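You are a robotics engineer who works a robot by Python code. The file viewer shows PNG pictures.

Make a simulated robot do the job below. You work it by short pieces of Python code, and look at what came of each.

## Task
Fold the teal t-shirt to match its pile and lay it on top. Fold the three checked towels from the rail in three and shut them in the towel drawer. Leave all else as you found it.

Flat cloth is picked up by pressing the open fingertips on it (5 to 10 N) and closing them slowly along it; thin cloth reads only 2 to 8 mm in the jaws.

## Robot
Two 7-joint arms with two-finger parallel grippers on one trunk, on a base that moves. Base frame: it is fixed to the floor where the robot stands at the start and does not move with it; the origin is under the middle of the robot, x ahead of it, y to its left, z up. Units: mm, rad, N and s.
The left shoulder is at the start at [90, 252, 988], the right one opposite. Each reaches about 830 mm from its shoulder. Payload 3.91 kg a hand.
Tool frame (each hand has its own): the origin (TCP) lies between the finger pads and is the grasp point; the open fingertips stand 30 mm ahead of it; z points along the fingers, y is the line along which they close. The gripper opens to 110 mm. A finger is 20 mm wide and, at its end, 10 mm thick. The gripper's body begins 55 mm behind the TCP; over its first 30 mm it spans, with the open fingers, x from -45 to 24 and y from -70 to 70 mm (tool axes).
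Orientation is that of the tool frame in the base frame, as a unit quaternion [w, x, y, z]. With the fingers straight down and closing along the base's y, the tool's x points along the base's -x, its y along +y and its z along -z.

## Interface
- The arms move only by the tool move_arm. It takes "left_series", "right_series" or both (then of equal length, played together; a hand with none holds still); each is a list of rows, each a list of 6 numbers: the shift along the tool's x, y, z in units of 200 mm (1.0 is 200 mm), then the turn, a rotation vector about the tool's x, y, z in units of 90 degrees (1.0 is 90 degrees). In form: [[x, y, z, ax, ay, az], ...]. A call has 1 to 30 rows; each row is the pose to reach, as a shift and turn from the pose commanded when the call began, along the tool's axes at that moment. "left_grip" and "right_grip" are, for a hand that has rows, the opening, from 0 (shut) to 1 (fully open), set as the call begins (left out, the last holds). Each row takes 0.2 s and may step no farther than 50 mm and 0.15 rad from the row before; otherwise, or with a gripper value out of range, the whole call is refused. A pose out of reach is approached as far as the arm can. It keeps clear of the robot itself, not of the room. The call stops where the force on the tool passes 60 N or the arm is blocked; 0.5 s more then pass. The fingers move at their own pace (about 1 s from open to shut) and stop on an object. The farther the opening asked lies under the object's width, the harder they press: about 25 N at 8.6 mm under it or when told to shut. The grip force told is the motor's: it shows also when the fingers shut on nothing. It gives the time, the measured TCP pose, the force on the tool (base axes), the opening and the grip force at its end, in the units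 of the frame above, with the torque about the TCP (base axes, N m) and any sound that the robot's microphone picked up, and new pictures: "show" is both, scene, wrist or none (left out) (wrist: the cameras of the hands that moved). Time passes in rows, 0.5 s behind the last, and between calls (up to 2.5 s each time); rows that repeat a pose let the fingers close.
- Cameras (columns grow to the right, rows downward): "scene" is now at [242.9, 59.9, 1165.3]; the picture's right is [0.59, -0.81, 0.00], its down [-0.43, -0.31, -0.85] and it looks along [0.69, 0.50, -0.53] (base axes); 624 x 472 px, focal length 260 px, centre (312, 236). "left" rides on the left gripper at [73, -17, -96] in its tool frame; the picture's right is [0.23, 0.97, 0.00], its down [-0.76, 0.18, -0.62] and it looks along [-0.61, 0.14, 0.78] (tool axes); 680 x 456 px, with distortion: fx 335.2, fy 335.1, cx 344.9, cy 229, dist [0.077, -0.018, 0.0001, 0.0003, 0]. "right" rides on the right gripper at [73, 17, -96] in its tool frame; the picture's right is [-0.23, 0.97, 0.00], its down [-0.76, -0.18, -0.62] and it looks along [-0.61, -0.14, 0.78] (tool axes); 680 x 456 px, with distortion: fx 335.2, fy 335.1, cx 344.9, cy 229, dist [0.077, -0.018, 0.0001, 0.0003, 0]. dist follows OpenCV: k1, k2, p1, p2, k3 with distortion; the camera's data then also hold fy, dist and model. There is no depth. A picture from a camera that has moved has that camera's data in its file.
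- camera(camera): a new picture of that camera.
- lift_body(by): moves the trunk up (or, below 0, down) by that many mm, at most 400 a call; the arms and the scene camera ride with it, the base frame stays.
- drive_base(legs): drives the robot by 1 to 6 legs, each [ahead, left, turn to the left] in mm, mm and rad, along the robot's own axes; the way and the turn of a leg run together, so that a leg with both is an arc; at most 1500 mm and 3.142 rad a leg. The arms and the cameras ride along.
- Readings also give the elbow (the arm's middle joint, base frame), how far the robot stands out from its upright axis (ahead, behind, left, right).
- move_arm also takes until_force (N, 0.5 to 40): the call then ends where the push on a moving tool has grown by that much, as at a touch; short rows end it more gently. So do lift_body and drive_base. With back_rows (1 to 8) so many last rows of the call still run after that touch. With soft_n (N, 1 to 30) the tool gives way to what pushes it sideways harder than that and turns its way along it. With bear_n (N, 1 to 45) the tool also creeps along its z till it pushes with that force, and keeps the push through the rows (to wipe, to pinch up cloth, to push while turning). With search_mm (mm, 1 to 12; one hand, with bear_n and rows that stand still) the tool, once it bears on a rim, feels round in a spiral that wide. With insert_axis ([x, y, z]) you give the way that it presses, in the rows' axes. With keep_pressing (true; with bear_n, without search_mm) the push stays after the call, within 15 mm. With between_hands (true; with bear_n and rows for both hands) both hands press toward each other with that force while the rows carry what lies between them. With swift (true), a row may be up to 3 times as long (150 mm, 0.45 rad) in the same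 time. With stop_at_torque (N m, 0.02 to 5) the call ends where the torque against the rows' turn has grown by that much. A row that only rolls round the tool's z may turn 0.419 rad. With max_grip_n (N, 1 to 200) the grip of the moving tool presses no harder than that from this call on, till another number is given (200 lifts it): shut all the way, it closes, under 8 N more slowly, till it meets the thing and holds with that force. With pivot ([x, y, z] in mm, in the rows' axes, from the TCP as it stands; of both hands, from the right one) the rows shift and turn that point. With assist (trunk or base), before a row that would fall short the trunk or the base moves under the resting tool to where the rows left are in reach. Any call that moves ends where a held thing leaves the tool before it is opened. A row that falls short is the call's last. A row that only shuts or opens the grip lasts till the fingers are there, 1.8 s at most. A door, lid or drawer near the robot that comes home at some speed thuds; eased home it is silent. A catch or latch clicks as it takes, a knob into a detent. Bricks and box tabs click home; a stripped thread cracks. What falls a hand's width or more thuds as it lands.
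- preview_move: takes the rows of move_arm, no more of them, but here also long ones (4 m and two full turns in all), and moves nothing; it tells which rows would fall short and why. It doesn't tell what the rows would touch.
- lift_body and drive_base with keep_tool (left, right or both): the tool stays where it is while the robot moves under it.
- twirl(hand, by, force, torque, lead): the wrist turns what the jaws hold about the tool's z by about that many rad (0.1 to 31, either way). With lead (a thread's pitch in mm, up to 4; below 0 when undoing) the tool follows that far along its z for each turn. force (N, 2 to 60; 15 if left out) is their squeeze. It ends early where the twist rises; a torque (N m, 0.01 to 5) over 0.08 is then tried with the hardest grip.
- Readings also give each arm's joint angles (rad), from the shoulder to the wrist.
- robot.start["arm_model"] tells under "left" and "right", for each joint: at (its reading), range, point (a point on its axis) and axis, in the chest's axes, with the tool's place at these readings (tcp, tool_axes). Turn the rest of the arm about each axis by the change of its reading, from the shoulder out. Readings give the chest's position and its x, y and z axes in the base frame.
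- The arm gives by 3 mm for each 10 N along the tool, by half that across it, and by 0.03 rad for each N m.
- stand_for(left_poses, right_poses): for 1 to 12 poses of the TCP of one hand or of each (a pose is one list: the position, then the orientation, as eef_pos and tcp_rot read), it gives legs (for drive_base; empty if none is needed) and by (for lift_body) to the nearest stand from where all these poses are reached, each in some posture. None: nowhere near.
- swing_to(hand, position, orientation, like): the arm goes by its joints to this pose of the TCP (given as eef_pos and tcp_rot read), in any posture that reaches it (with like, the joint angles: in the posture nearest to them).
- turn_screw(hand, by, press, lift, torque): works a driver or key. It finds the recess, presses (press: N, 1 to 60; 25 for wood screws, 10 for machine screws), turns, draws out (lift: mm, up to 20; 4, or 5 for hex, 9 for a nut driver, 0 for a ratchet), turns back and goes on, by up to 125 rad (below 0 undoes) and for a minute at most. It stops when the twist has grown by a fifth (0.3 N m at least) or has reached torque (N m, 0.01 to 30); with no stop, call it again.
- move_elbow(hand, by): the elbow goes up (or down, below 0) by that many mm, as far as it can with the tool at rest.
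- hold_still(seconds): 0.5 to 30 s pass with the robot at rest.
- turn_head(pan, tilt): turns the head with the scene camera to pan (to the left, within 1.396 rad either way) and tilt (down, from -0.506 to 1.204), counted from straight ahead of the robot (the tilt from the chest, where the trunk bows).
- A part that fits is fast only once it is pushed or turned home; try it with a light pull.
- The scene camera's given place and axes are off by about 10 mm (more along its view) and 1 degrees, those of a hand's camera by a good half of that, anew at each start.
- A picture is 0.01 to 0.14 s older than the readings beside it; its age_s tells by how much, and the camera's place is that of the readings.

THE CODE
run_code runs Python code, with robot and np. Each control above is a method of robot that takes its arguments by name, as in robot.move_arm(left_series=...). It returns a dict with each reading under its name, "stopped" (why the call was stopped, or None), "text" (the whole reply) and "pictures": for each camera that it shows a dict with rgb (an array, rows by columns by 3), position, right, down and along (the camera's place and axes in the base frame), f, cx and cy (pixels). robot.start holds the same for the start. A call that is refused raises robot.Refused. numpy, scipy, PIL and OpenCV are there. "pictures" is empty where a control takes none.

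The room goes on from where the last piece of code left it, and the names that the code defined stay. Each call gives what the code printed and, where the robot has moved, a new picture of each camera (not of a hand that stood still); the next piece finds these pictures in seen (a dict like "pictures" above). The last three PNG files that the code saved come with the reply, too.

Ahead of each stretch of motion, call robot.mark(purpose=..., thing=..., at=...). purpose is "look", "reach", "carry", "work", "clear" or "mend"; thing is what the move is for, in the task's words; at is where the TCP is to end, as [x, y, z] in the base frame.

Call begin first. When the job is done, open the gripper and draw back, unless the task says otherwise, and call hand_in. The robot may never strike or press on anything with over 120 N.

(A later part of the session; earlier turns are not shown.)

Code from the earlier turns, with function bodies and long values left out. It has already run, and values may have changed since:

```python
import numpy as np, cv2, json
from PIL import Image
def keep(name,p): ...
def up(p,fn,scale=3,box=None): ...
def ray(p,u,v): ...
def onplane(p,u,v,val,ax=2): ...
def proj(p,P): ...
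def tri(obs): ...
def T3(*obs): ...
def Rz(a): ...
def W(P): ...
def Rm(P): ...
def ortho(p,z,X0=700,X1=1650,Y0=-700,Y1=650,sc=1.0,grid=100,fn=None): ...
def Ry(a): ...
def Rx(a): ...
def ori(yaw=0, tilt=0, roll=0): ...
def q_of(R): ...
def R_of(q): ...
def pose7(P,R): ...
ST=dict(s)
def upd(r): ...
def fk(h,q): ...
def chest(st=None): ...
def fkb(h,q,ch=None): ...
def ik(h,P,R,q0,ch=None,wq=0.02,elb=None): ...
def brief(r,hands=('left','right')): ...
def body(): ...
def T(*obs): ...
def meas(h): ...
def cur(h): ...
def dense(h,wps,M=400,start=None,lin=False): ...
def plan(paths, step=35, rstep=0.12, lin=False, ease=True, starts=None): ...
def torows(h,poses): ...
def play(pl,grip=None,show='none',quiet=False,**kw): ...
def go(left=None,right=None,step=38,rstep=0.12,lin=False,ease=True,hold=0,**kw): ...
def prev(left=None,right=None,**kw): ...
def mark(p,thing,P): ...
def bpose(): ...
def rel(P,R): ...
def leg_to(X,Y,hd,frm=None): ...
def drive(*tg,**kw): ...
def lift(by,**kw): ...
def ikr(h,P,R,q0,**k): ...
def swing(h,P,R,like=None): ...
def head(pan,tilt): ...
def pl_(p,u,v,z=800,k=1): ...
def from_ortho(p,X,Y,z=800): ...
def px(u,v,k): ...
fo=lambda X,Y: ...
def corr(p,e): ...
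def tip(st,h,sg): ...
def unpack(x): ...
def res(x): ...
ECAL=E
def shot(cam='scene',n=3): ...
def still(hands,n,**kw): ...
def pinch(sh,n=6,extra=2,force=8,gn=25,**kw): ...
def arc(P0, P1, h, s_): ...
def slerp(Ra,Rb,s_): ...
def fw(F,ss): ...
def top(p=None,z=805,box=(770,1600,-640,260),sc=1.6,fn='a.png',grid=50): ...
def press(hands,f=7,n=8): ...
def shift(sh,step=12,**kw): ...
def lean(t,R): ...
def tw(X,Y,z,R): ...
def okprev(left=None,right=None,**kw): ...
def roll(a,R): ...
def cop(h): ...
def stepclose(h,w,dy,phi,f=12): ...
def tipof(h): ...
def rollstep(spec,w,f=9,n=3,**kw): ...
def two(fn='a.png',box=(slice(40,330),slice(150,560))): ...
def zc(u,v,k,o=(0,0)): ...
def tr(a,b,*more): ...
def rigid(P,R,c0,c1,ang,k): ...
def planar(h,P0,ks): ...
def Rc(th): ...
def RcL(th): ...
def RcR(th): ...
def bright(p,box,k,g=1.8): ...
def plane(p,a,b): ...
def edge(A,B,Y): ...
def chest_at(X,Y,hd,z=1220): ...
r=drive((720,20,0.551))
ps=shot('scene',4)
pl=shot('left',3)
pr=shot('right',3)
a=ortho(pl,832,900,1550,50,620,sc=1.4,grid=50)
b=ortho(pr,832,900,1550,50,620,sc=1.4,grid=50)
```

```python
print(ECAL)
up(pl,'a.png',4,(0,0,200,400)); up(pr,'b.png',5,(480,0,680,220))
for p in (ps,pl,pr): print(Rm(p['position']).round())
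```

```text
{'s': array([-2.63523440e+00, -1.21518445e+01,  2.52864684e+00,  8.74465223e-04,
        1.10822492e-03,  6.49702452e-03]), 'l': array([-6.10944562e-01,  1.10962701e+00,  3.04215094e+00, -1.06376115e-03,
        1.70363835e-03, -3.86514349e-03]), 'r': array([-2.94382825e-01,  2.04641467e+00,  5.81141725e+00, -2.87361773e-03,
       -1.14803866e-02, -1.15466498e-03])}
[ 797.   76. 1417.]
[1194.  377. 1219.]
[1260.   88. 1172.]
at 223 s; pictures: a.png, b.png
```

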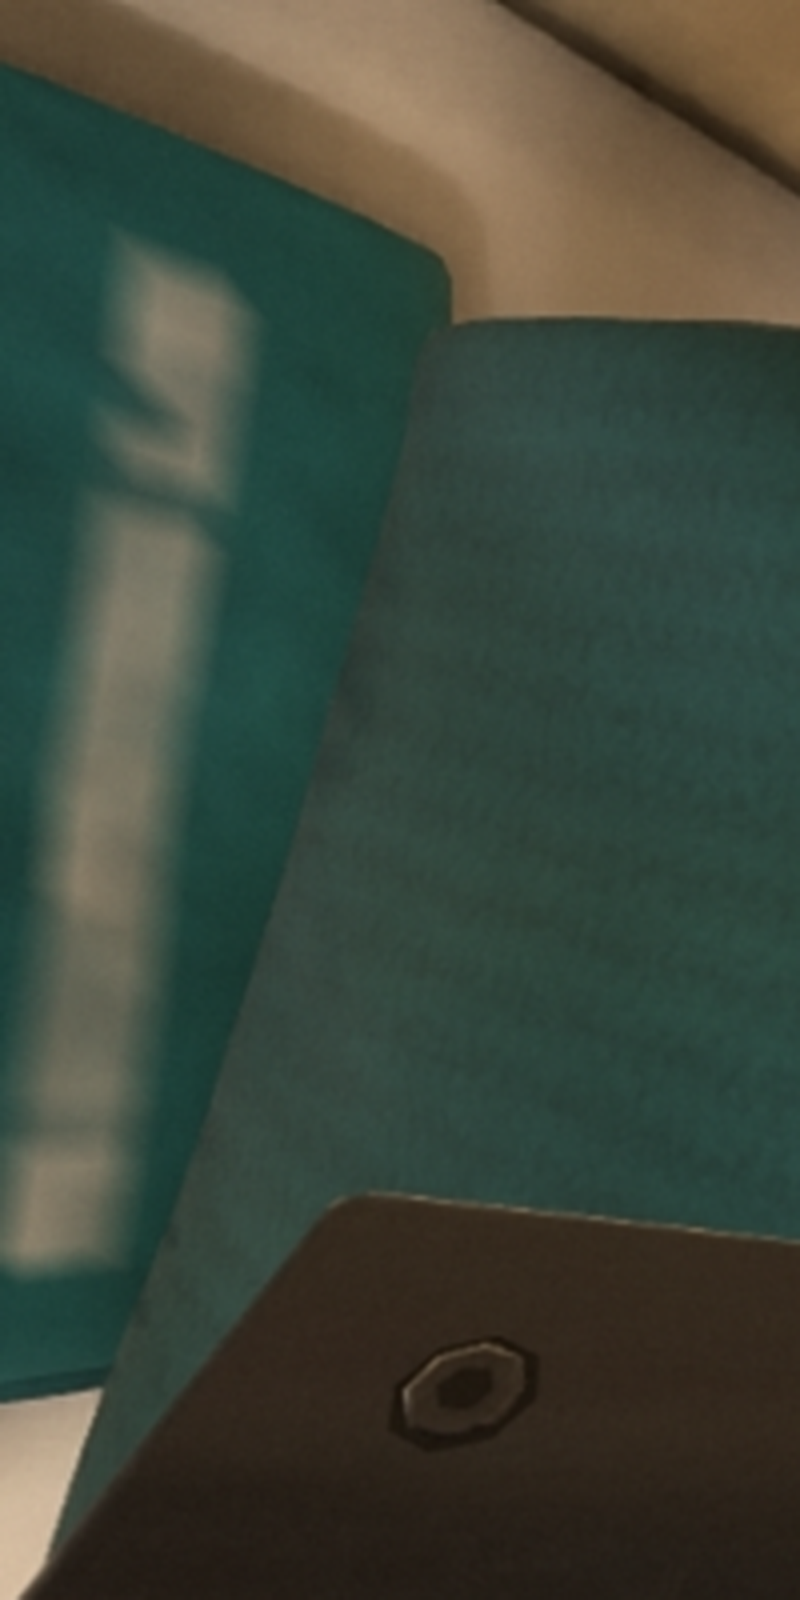

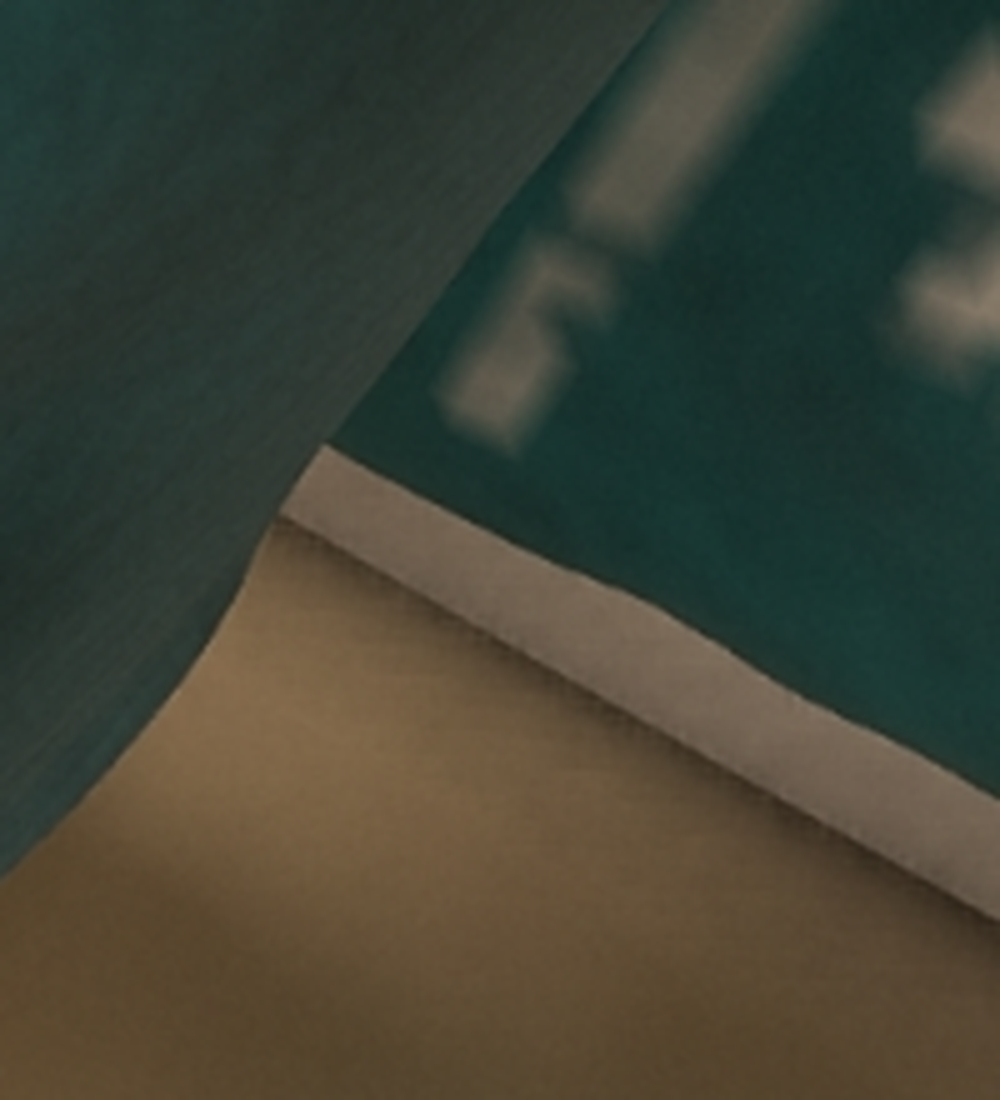

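```python
A=(pl,29.6,57.6);B=(pr,582,90);C=(ps,311,165.8)
print(tr(A,B),tr(A,C),tr(B,C),tr(A,B,C))
print(tr((pl,38.3,126),(pr,597.6,47.6)))
print(tr((pl,15,318),(ps,220+608/4-.4,40+610/4-.4)))
# hanging bottom corners
print(tr((pl,112,81),(pr,480+275/5,520/5)))
for z in (835,845,855,865):
    print(z,[pl_(pl,u,v,z).round() for u,v in((112,66),(0,16),(10,343),(112,81),(25,347))],[pl_(pr,u,v,z).round() for u,v in ((545,89),(680,160),(535,104))],pl_(ps,220+720/4,40+625/4,z).round())
```

```text
(array([1296.6,  443.9,  874.8]), [1.0, 1.0]) (array([1300.3,  455.9,  847.5]), [8.5, 8.5]) (array([1296.1,  464.7,  851.1]), [4.8, 4.8]) (array([1295.5,  453.4,  859.8]), [9.2, 5.2, 9.7])
(array([1308.1,  398. ,  870.3]), [0.6, 0.6])
(array([1310.9,  247. ,  860. ]), [7.6, 7.6])
(array([1324.8,  440.9,  917.4]), [5.0, 5.0])
835 [array([1366.,  473.,  835.]), array([1291.,  473.,  835.]), array([1326.,  210.,  835.]), array([1367.,  460.,  835.]), array([1336.,  203.,  835.])] [array([1338.,  517.,  835.]), array([1173.,  514.,  835.]), array([1339.,  550.,  835.])] [1362.  183.  835.]
845 [array([1361.,  471.,  845.]), array([1288.,  471.,  845.]), array([1322.,  214.,  845.]), array([1363.,  458.,  845.]), array([1333.,  208.,  845.])] [array([1336.,  505.,  845.]), array([1176.,  502.,  845.]), array([1337.,  536.,  845.])] [1352.  181.  845.]
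855 [array([1357.,  468.,  855.]), array([1286.,  468.,  855.]), array([1319.,  218.,  855.]), array([1358.,  456.,  855.]), array([1329.,  212.,  855.])] [array([1333.,  492.,  855.]), array([1178.,  489.,  855.]), array([1334.,  523.,  855.])] [1342.  180.  855.]
865 [array([1352.,  466.,  865.]), array([1283.,  466.,  865.]), array([1316.,  223.,  865.]), array([1354.,  453.,  865.]), array([1325.,  217.,  865.])] [array([1331.,  479.,  865.]), array([1181.,  476.,  865.]), array([1332.,  509.,  865.])] [1332.  178.  865.]
at 223 s; pictures: none, as the robot has not moved
```

```python
def ovl(p,lines,fn=None,sc=2,col=(255,0,0)):
    im=cv2.resize(p['rgb'],None,fx=sc,fy=sc,interpolation=cv2.INTER_CUBIC).copy()
    for a,b in lines:
        P=W(np.linspace(a,b,120)); d=P-p['position']; zz=d@p['along']; ok=(zz>10)&(np.linalg.norm(d,axis=1)/np.maximum(zz,1e-3)<1.8)
        for u,v in proj(p,P)[ok]:
            cv2.circle(im,(int((u+.5)*sc),int((v+.5)*sc)),1,col,-1)
    if fn: Image.fromarray(im).save(fn)
    return im
L=[((780,570,803),(1577,570,803)),((1577,570,803),(1577,-600,803)),((1577,575,803),(1577,575,1400)),((50,499,1254),(1175,499,1254))]
ovl(pl,L,'a.png');ovl(pr,L,'b.png');ovl(ps,L,'c.png')
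print({k:v for k,v in pl.items() if k!='rgb'})
```

```text
{'position': array([1089.12793778,  618.09988288, 1219.08010595]), 'right': array([0.44062477, 0.29182044, 0.84881962]), 'down': array([ 0.26269535, -0.94622776,  0.18890659]), 'along': array([ 0.8583318 ,  0.13988716, -0.49365509]), 'f': 335.2, 'cx': 344.9, 'cy': 229.0, 'fy': 335.1, 'dist': array([ 0.077 , -0.018 ,  0.0001,  0.0003,  0.    ]), 'model': 'radial', 'age_s': 0.11}
at 223 s; pictures: a.png, b.png, c.png
```

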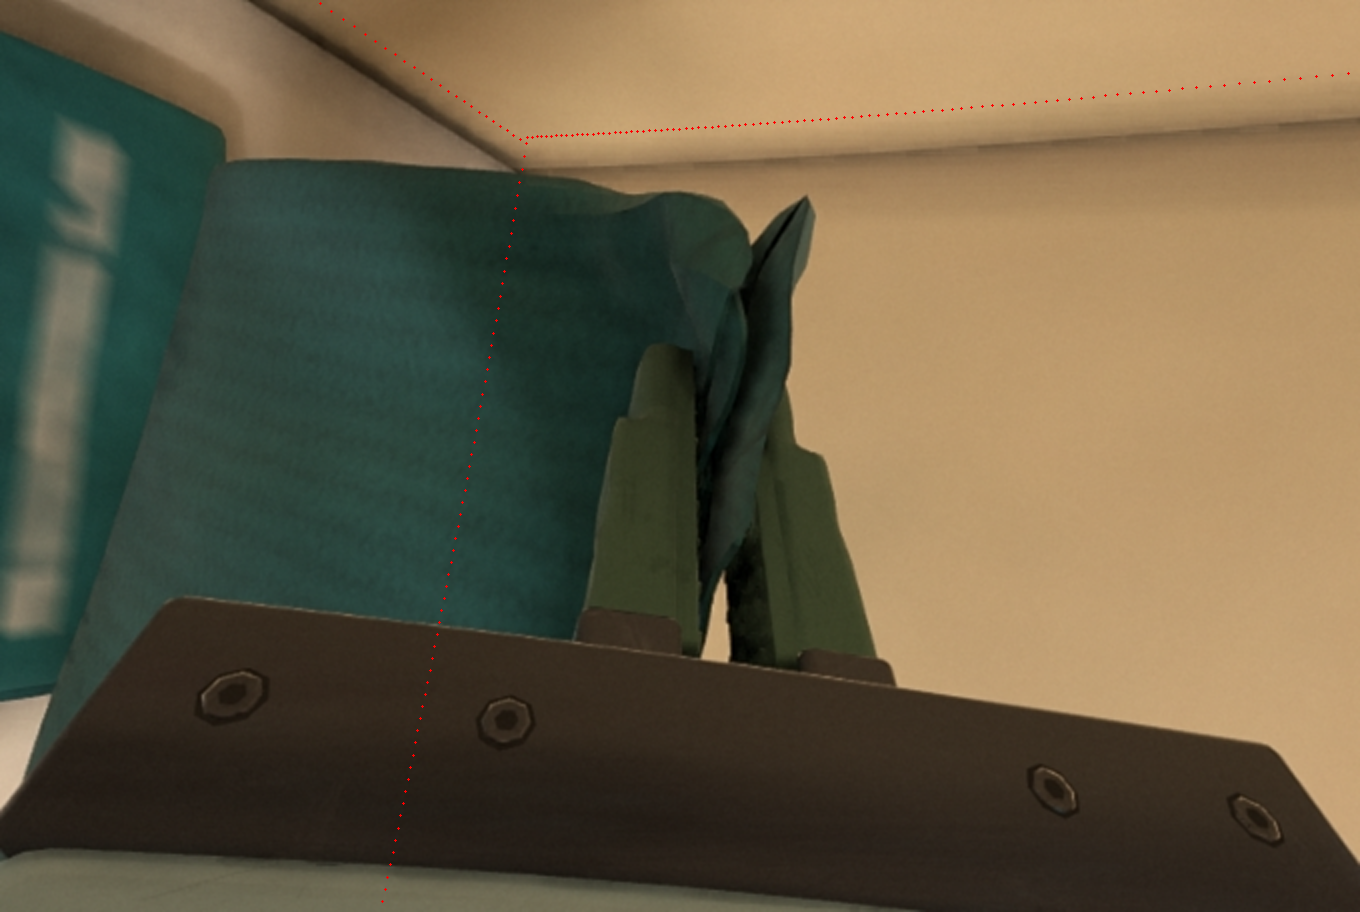

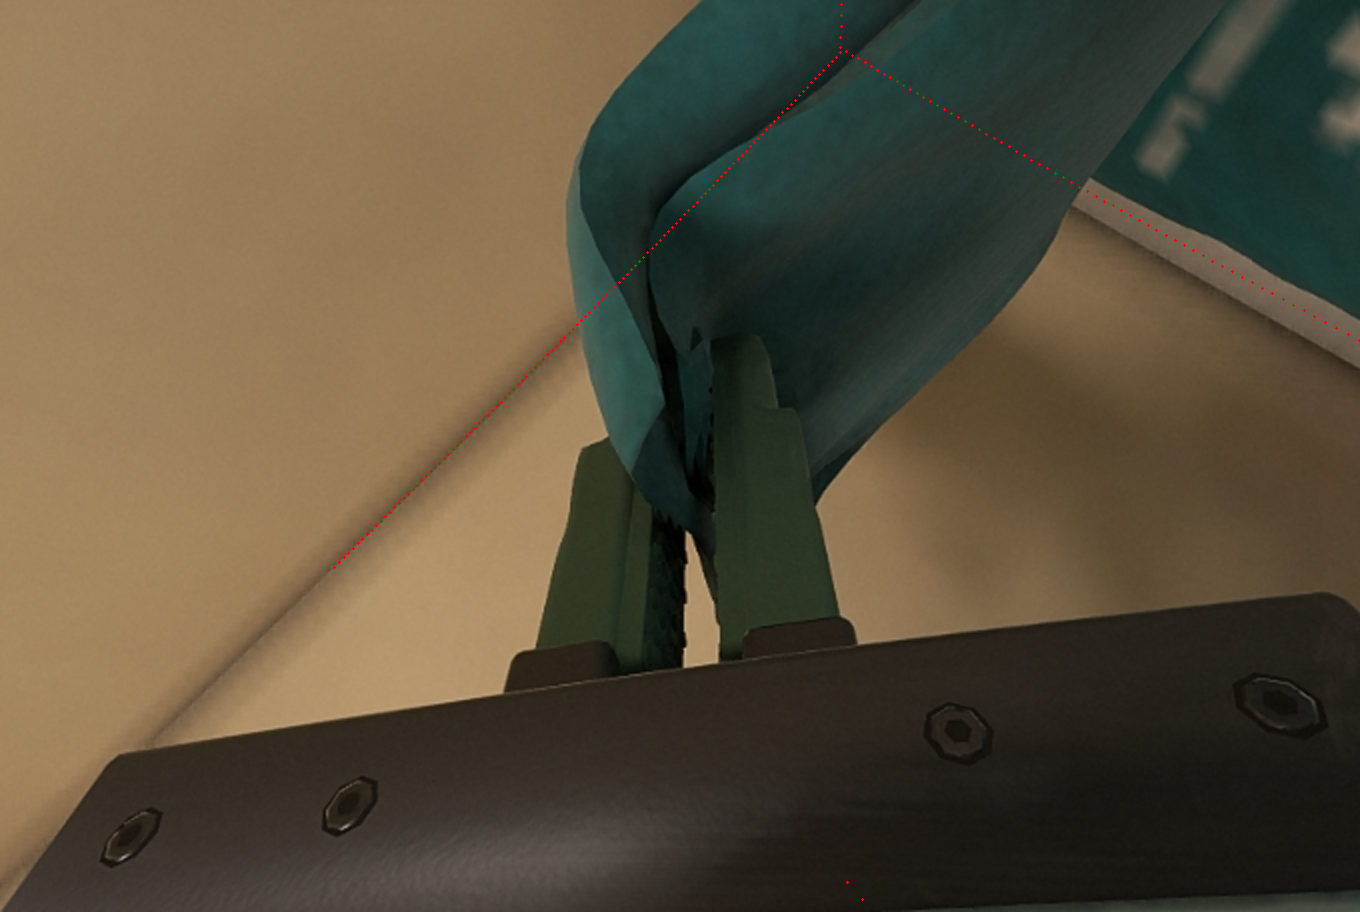

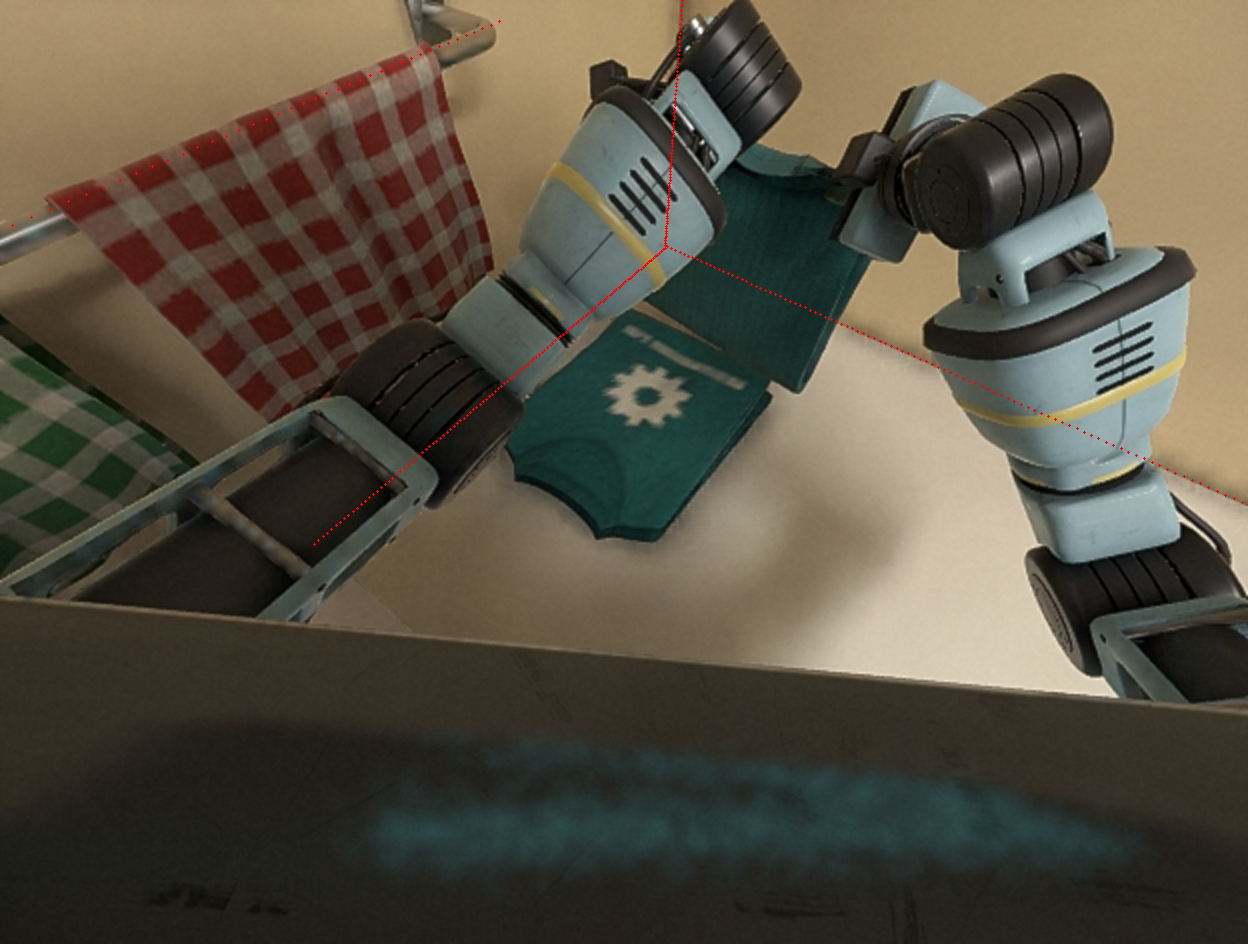

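```python
def lowpts(P,R):
    c=np.array([[x,y,z] for x in(-45,24) for y in(-70,70) for z in(-55,-85)]); Q=P+c@R.T; return Q[np.argsort(Q[:,2])[:2]].round()
for th in (25,35,42):
    print(th,lowpts(*tw(1080,427,860,RcL(th))),lowpts(*tw(1080,248,860,RcR(th))))
YL,YR=427,248
path=[(1333,1349,1132,38),(1318,1332,1108,38),(1268,1276,1063,38),(1176,1179,975,38),(1118,1118,908,38),(1092,1092,878,38)]
LW=[tw(a,YL,z,RcL(t)) for a,b,z,t in path]; RW=[tw(b,YR,z,RcR(t)) for a,b,z,t in path]
prev(left=LW,right=RW,step=26)
ch=chest_at(713,8,np.degrees(.561),1258)
ql=ST['left_joint angles']; qr=ST['right_joint angles']
for (P,R),(P2,R2) in zip(LW+[tw(1078,YL,860,RcL(38)),tw(980,YL-20,885,RcL(38))],RW+[tw(1078,YR,860,RcR(38)),tw(980,YR-20,885,RcR(38))]):
    ql,e,er,pts=ikr('left',P,R,ql,ch=ch); qr,e2,er2,pts2=ikr('right',P2,R2,qr,ch=ch)
    print(np.round(ql,2),round(e,1),pts[3].round(),pts[5].round(),'|',np.round(qr,2),round(e2,1),pts2[3].round(),pts2[5].round())
```

```text
25 [[1011.  341.  815.]
 [ 988.  324.  825.]] [[1000.  180.  820.]
 [ 978.  162.  831.]]
35 [[1004.  341.  828.]
 [ 984.  324.  842.]] [[994. 180. 835.]
 [974. 162. 849.]]
42 [[1001.  341.  837.]
 [ 982.  324.  854.]] [[992. 180. 845.]
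 [973. 162. 862.]]
18 rows: every row is in reach
[ 1.33 -0.22 -0.61  0.85 -0.22 -1.2  -1.17] 0.0 [ 895.  314. 1156.] [1191.  301. 1243.] | [ 1.01  0.23 -0.52  1.66  0.24 -1.33 -0.73] 0.0 [1115. -111. 1062.] [1207.  122. 1243.]
[ 1.24 -0.18 -0.63  0.98 -0.24 -1.22 -1.16] 0.0 [ 882.  321. 1127.] [1176.  301. 1219.] | [ 0.95  0.23 -0.54  1.71  0.2  -1.32 -0.7 ] 0.0 [1103. -118. 1045.] [1190.  122. 1219.]
[ 1.04 -0.07 -0.66  1.28 -0.26 -1.3  -1.17] 0.0 [ 840.  338. 1065.] [1126.  301. 1174.] | [ 0.8   0.22 -0.6   1.85  0.07 -1.33 -0.61] 0.0 [1071. -131. 1008.] [1134.  122. 1174.]
[ 0.72  0.12 -0.7   1.63 -0.33 -1.31 -1.11] 0.0 [746. 352. 988.] [1034.  301. 1086.] | [ 0.54  0.19 -0.77  1.96 -0.21 -1.28 -0.46] 0.0 [1003. -157.  958.] [1037.  122. 1086.]
[ 0.53  0.24 -0.72  1.74 -0.4  -1.22 -1.02] 0.0 [678. 353. 959.] [ 976.  301. 1019.] | [ 0.39  0.16 -0.88  1.92 -0.43 -1.18 -0.33] 0.0 [ 955. -175.  937.] [ 976.  122. 1019.]
[ 0.45  0.28 -0.73  1.76 -0.44 -1.16 -0.97] 0.0 [648. 352. 951.] [950. 301. 989.] | [ 0.33  0.15 -0.93  1.87 -0.53 -1.13 -0.26] 0.0 [ 935. -181.  931.] [950. 122. 989.]
[ 0.4   0.31 -0.73  1.76 -0.47 -1.13 -0.93] 0.0 [632. 351. 948.] [936. 301. 971.] | [ 0.3   0.14 -0.95  1.84 -0.59 -1.1  -0.22] 0.0 [ 924. -184.  928.] [936. 122. 971.]
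[ 0.18  0.48 -0.71  2.13 -0.5  -1.24 -0.93] 0.0 [543. 358. 951.] [838. 281. 996.] | [ 0.14  0.09 -1.1   2.   -0.79 -1.26 -0.22] 0.0 [ 867. -196.  921.] [838. 102. 996.]
at 223 s; pictures: scene
```

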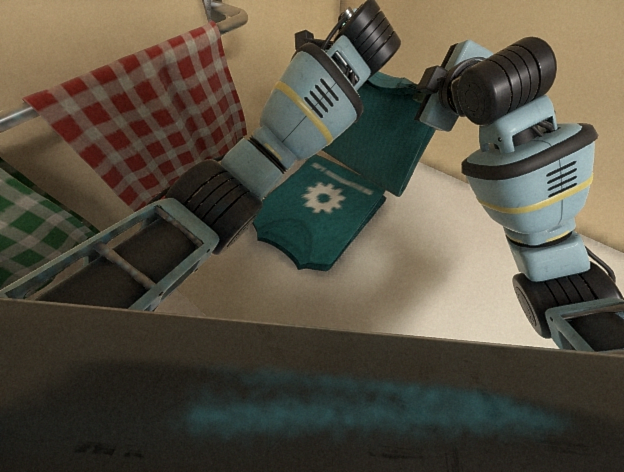

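```python
mark('carry','teal t-shirt',tw(1080,YL,862,RcL(38))[0])
path=[(1332,1348,1140,38),(1322,1336,1108,38),(1285,1295,1072,38)]
LW=[tw(a,YL,z,RcL(t)) for a,b,z,t in path]; RW=[tw(b,YR,z,RcR(t)) for a,b,z,t in path]
go(left=LW,right=RW,step=16)
ps=shot('scene',4); pl=shot('left',3); pr=shot('right',3)
up(ps,'c.png',4,(220,60,470,310))
```

```text
t 225.5 stopped: None
  left room [1265.8  409.7 1087. ] F [ 0.  -0.4 -0.4] w 8.4 g 25.0 q [ 1.09 -0.11 -0.66  1.17 -0.27 -1.27 -1.15] elb [ 853.  331. 1083.]
  right room [1275.9  231.1 1087.4] F [0.5 0.4 0.8] w 7.9 g 24.9 q [ 0.84  0.23 -0.58  1.8   0.12 -1.31 -0.64] elb [1081. -129. 1020.]
  ! left joints allow a turn about the tool's z of: [2.967, -1.047]
  ! right joints allow a turn about the tool's z of: [1.396, -4.014]
  ! stops so far: 1
at 226 s; pictures: scene, right, left, c.png
```

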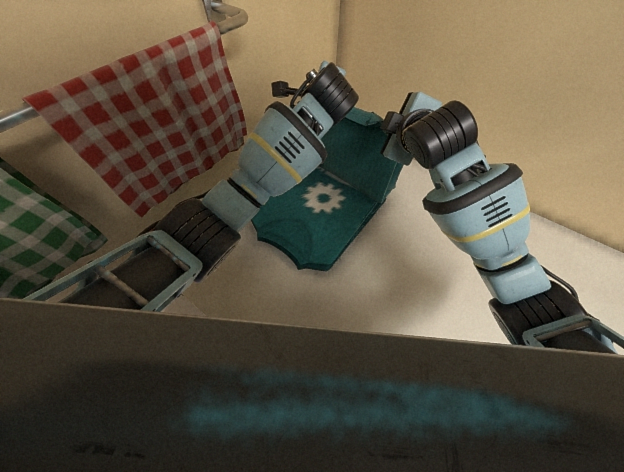

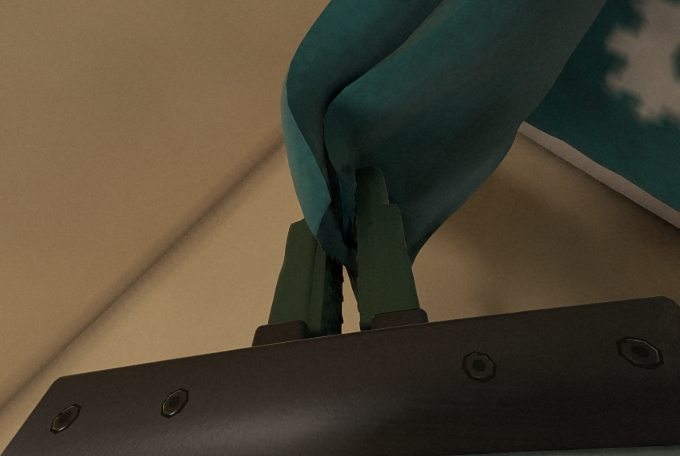

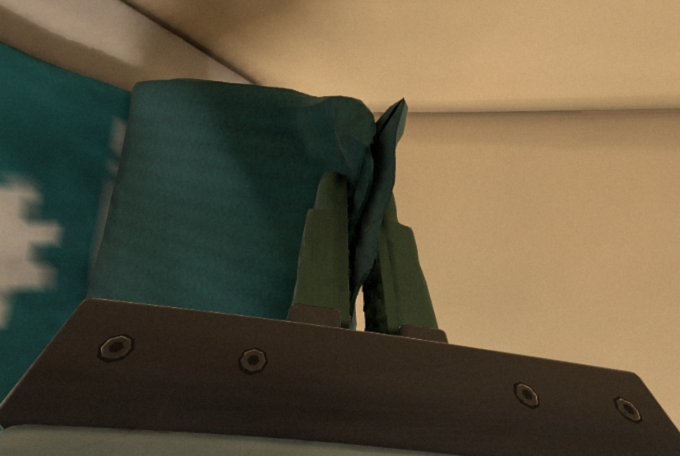

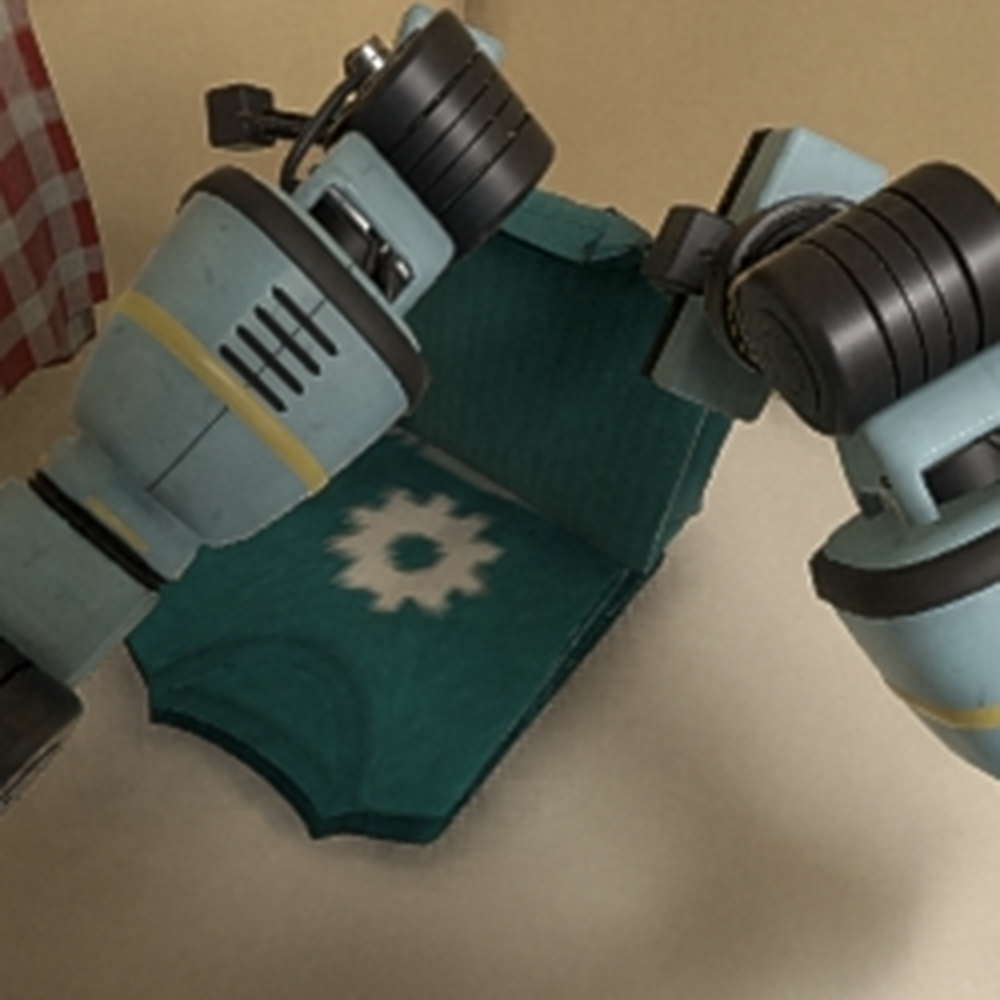

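```python
path=[(1235,1240,1025,38),(1172,1174,965,38),(1118,1118,908,39),(1090,1090,876,40)]
LW=[tw(a,YL,z,RcL(t)) for a,b,z,t in path]; RW=[tw(b,YR,z,RcR(t)) for a,b,z,t in path]
go(left=LW,right=RW,step=22)
ps=shot('scene',4); pl=shot('left',3); pr=shot('right',3)
up(ps,'c.png',4,(200,90,450,340))
ortho(ps,848,900,1550,50,620,sc=1.6,grid=50,fn='a.png')
```

```text
t 229.9 stopped: None
  left room [1071.2  410.1  892. ] F [ 0.1 -0.   0.4] w 8.4 g 23.9 q [ 0.46  0.28 -0.74  1.75 -0.42 -1.19 -1.  ] elb [650. 354. 953.]
  right room [1071.4  230.8  891.9] F [0.7 0.7 1. ] w 7.9 g 25.6 q [ 0.31  0.14 -0.9   1.88 -0.5  -1.13 -0.28] elb [ 929. -179.  930.]
  ! left joints allow a turn about the tool's z of: [3.491, -1.396]
  ! right joints allow a turn about the tool's z of: [0.524, -4.363]
  ! stops so far: 1
at 230 s; pictures: scene, right, left, c.png, a.png
```

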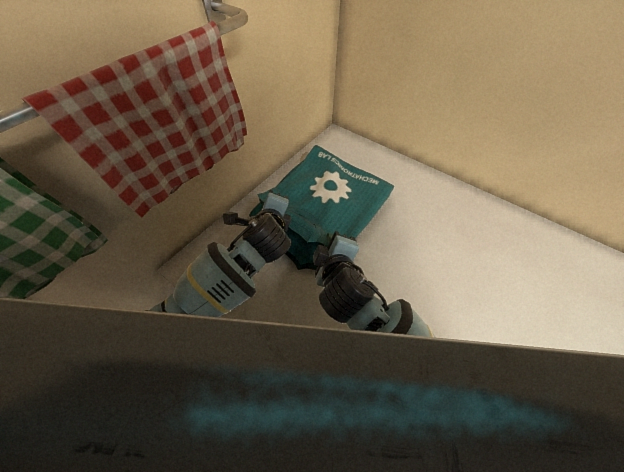

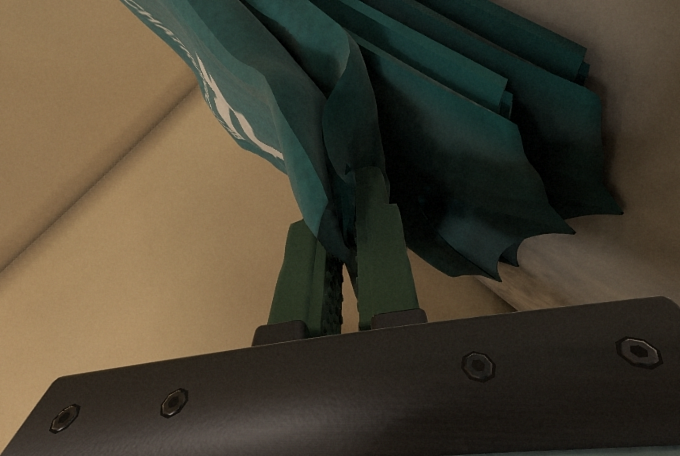

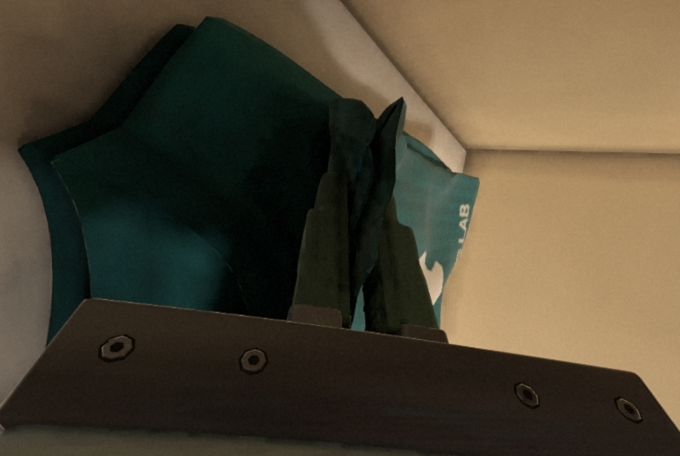

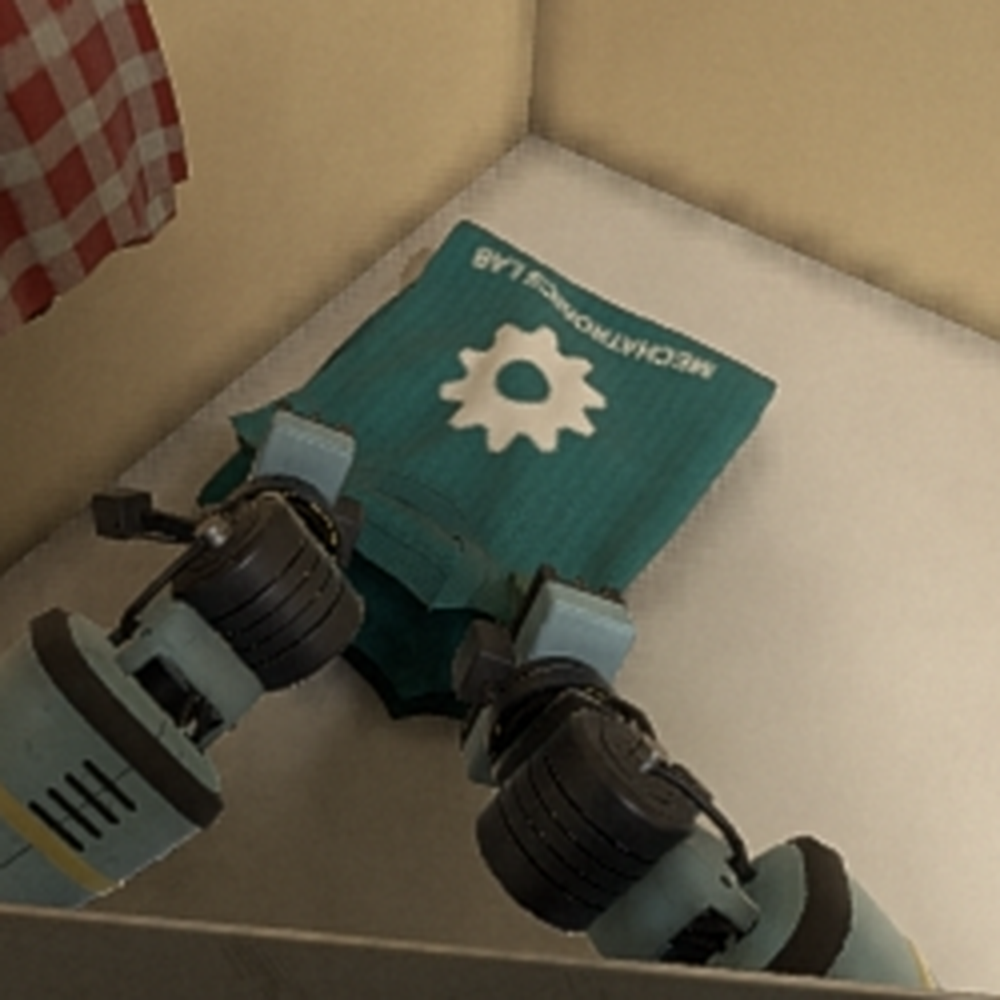

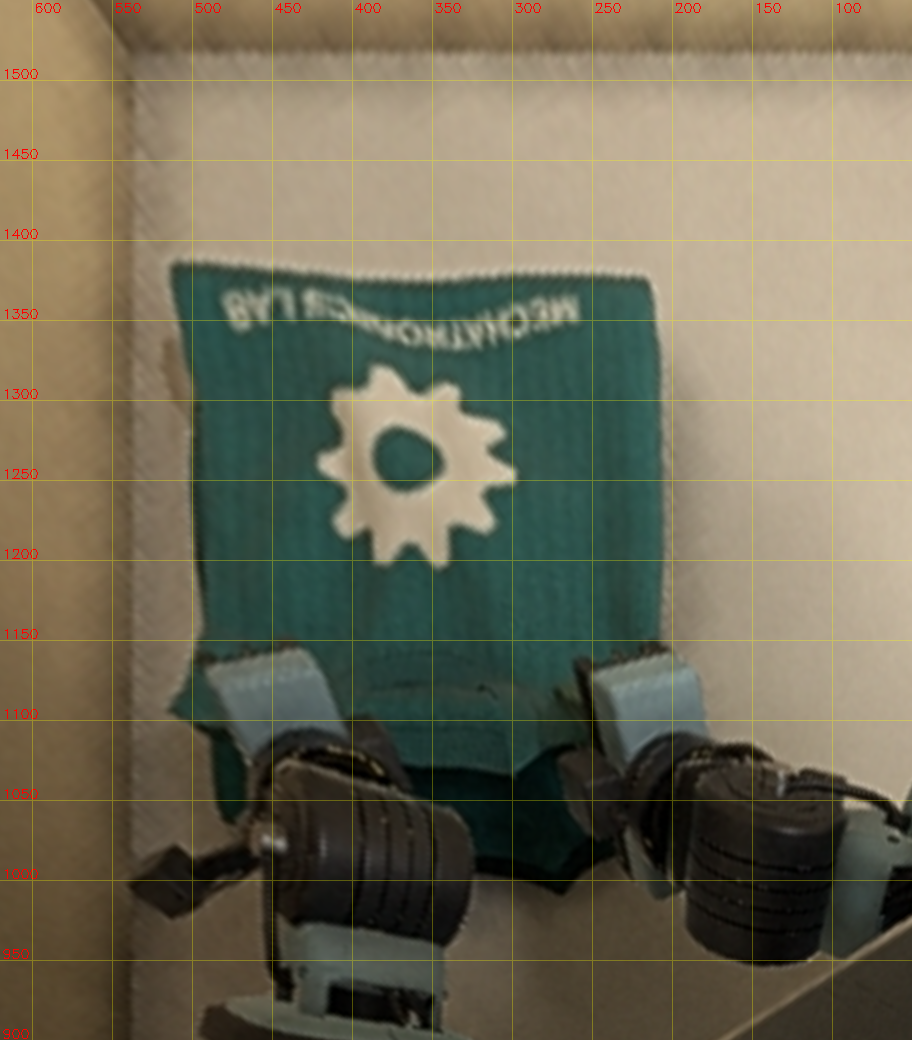

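```python
print(tr((pl,54,160),(pr,499,280)))
print(tr((pr,575,232),(ps,220+318/4-.4,60+815/4-.4)),tr((pr,622,213),(ps,200+393/4-.4,90+717/4-.4)))
for z in (805,815,825,835,845):
    print(z,'L',pl_(pl,54,160,z).round(),pl_(pl,20,150,z).round(),pl_(pl,206,17,z).round(),'R',pl_(pr,575,232,z).round(),pl_(pr,622,213,z).round(),pl_(pr,517,125,z).round(),pl_(pr,499,280,z).round())
print(Rm(pl['position']),Rm(pr['position']))
Image.fromarray(np.clip(pr['rgb']*2.0,0,255).astype(np.uint8)).resize((1360,912),Image.LANCZOS).save('a.png')
Image.fromarray(np.clip(pl['rgb']*2.0,0,255).astype(np.uint8)).resize((1360,912),Image.LANCZOS).save('b.png')
```

```text
(array([1008.8,  412.4,  835.9]), [0.8, 0.8])
(array([1010.2,  282.1,  830.9]), [1.2, 1.2]) (array([1002.3,  280.6,  814.2]), [1.1, 1.1])
805 L [1020.  412.  805.] [1011.  413.  805.] [1065.  487.  805.] R [1001.  336.  805.] [998. 295. 805.] [1057.  276.  805.] [997. 542. 805.]
815 L [1016.  412.  815.] [1009.  413.  815.] [1059.  482.  815.] R [1004.  315.  815.] [1002.  278.  815.] [1054.  261.  815.] [1001.  500.  815.]
825 L [1013.  412.  825.] [1006.  413.  825.] [1052.  477.  825.] R [1008.  293.  825.] [1005.  261.  825.] [1052.  245.  825.] [1004.  457.  825.]
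835 L [1010.  412.  835.] [1003.  413.  835.] [1046.  472.  835.] R [1011.  272.  835.] [1009.  243.  835.] [1049.  230.  835.] [1008.  415.  835.]
845 L [1007.  412.  845.] [1001.  413.  845.] [1040.  467.  845.] R [1014.  250.  845.] [1012.  226.  845.] [1047.  214.  845.] [1011.  373.  845.]
[971.452939   413.33123085 954.48667619] [1032.17522427  122.54073012  904.28725176]
at 230 s; pictures: a.png, b.png
```

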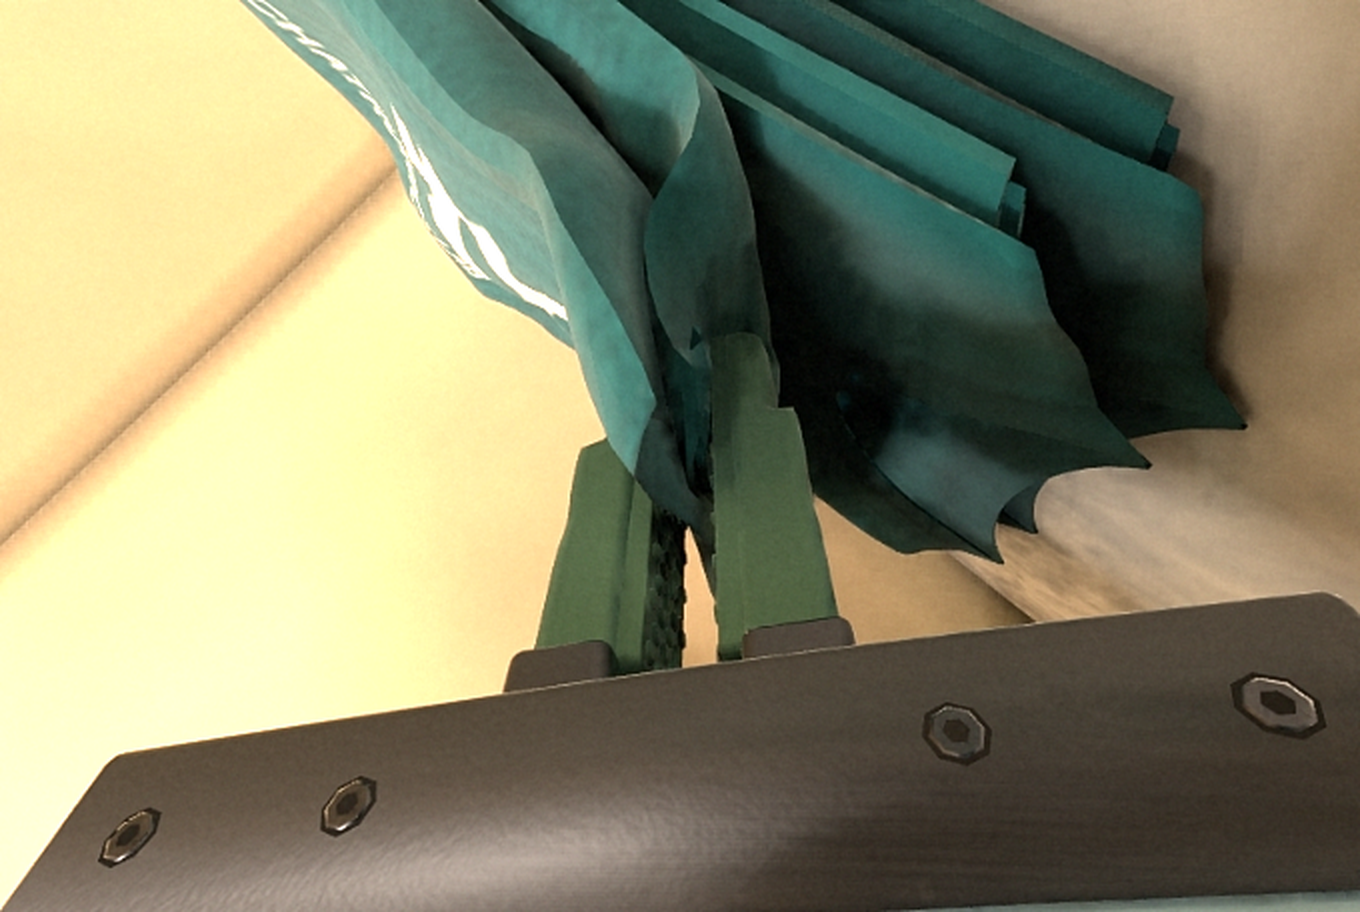

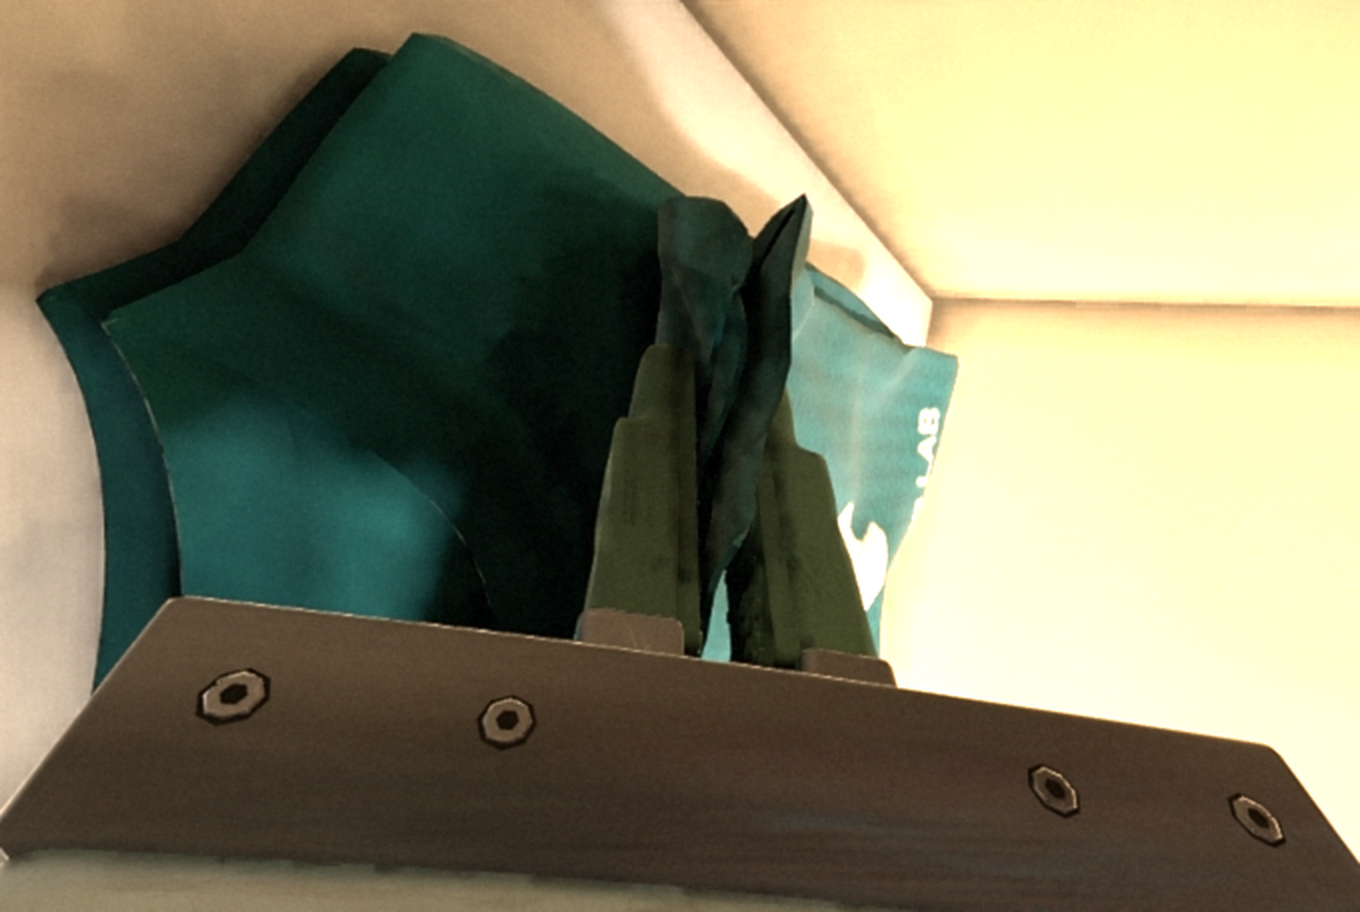

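```python
YL,YR=430,250
LW=[tw(1068,YL,868,RcL(41))]; RW=[tw(1068,YR,868,RcR(41))]
go(left=LW,right=RW,step=9)
mark('clear','teal t-shirt',tw(930,YL-25,900,RcL(44))[0])
LW=[tw(1066,YL,869,RcL(41)),tw(1030,YL-2,871,RcL(43)),tw(985,YL-8,878,RcL(44)),tw(930,YL-25,900,RcL(44))]
RW=[tw(1066,YR,869,RcR(41)),tw(1030,YR-2,871,RcR(43)),tw(985,YR-8,878,RcR(44)),tw(930,YR-25,900,RcR(44))]
okprev(left=LW,right=RW)
still(('left','right'),1,grip=30)
go(left=LW,right=RW,step=16)
ps=shot('scene',4); pl=shot('left',3); pr=shot('right',3)
up(ps,'c.png',4,(200,90,450,340))
ortho(ps,855,900,1550,50,620,sc=1.6,grid=50,fn='a.png')
```

```text
t 231.1 stopped: None
  left room [1049.5  413.   884.7] F [ 0.3 -0.3  0.2] w 8.4 g 24.6 q [ 0.42  0.32 -0.73  1.8  -0.41 -1.2  -1.  ] elb [631. 358. 951.]
  right room [1050.4  232.7  884. ] F [1.2 0.4 1. ] w 7.9 g 25.0 q [ 0.28  0.12 -0.92  1.87 -0.53 -1.14 -0.26] elb [ 915. -179.  927.]
  ! left joints allow a turn about the tool's z of: [3.491, -1.396]
  ! right joints allow a turn about the tool's z of: [0.349, -4.363]
  ! stops so far: 1
t 231.8 stopped: None
  left room [1049.4  412.9  884.4] F [0.  0.  0.2] w 30.4 g 0.3 q [ 0.41  0.32 -0.73  1.8  -0.41 -1.2  -1.  ] elb [631. 358. 951.]
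  right room [1050.1  232.8  883.9] F [ 0.6 -0.   1. ] w 29.9 g 0.0 q [ 0.28  0.12 -0.92  1.87 -0.53 -1.14 -0.26] elb [ 915. -179.  927.]
  ! left joints allow a turn about the tool's z of: [3.491, -1.396]
  ! right joints allow a turn about the tool's z of: [0.349, -4.363]
  ! stops so far: 1
t 235.6 stopped: None
  left room [912.4 387.8 917.3] F [ 0.1 -0.2 -0.1] w 30.4 g 0.1 q [ 0.12  0.56 -0.7   2.3  -0.44 -1.4  -1.01] elb [513. 371. 962.]
  right room [912.7 208.1 917.2] F [ 0.4 -0.3  0.3] w 29.9 g 0.0 q [ 0.47  0.13 -1.46  2.06 -0.58 -1.64  0.1 ] elb [ 955. -154.  940.]
  ! left joints allow a turn about the tool's z of: [3.316, -1.745]
  ! right joints allow a turn about the tool's z of: [0.175, -4.014]
  ! stops so far: 1
at 236 s; pictures: scene, right, left, c.png, a.png
```

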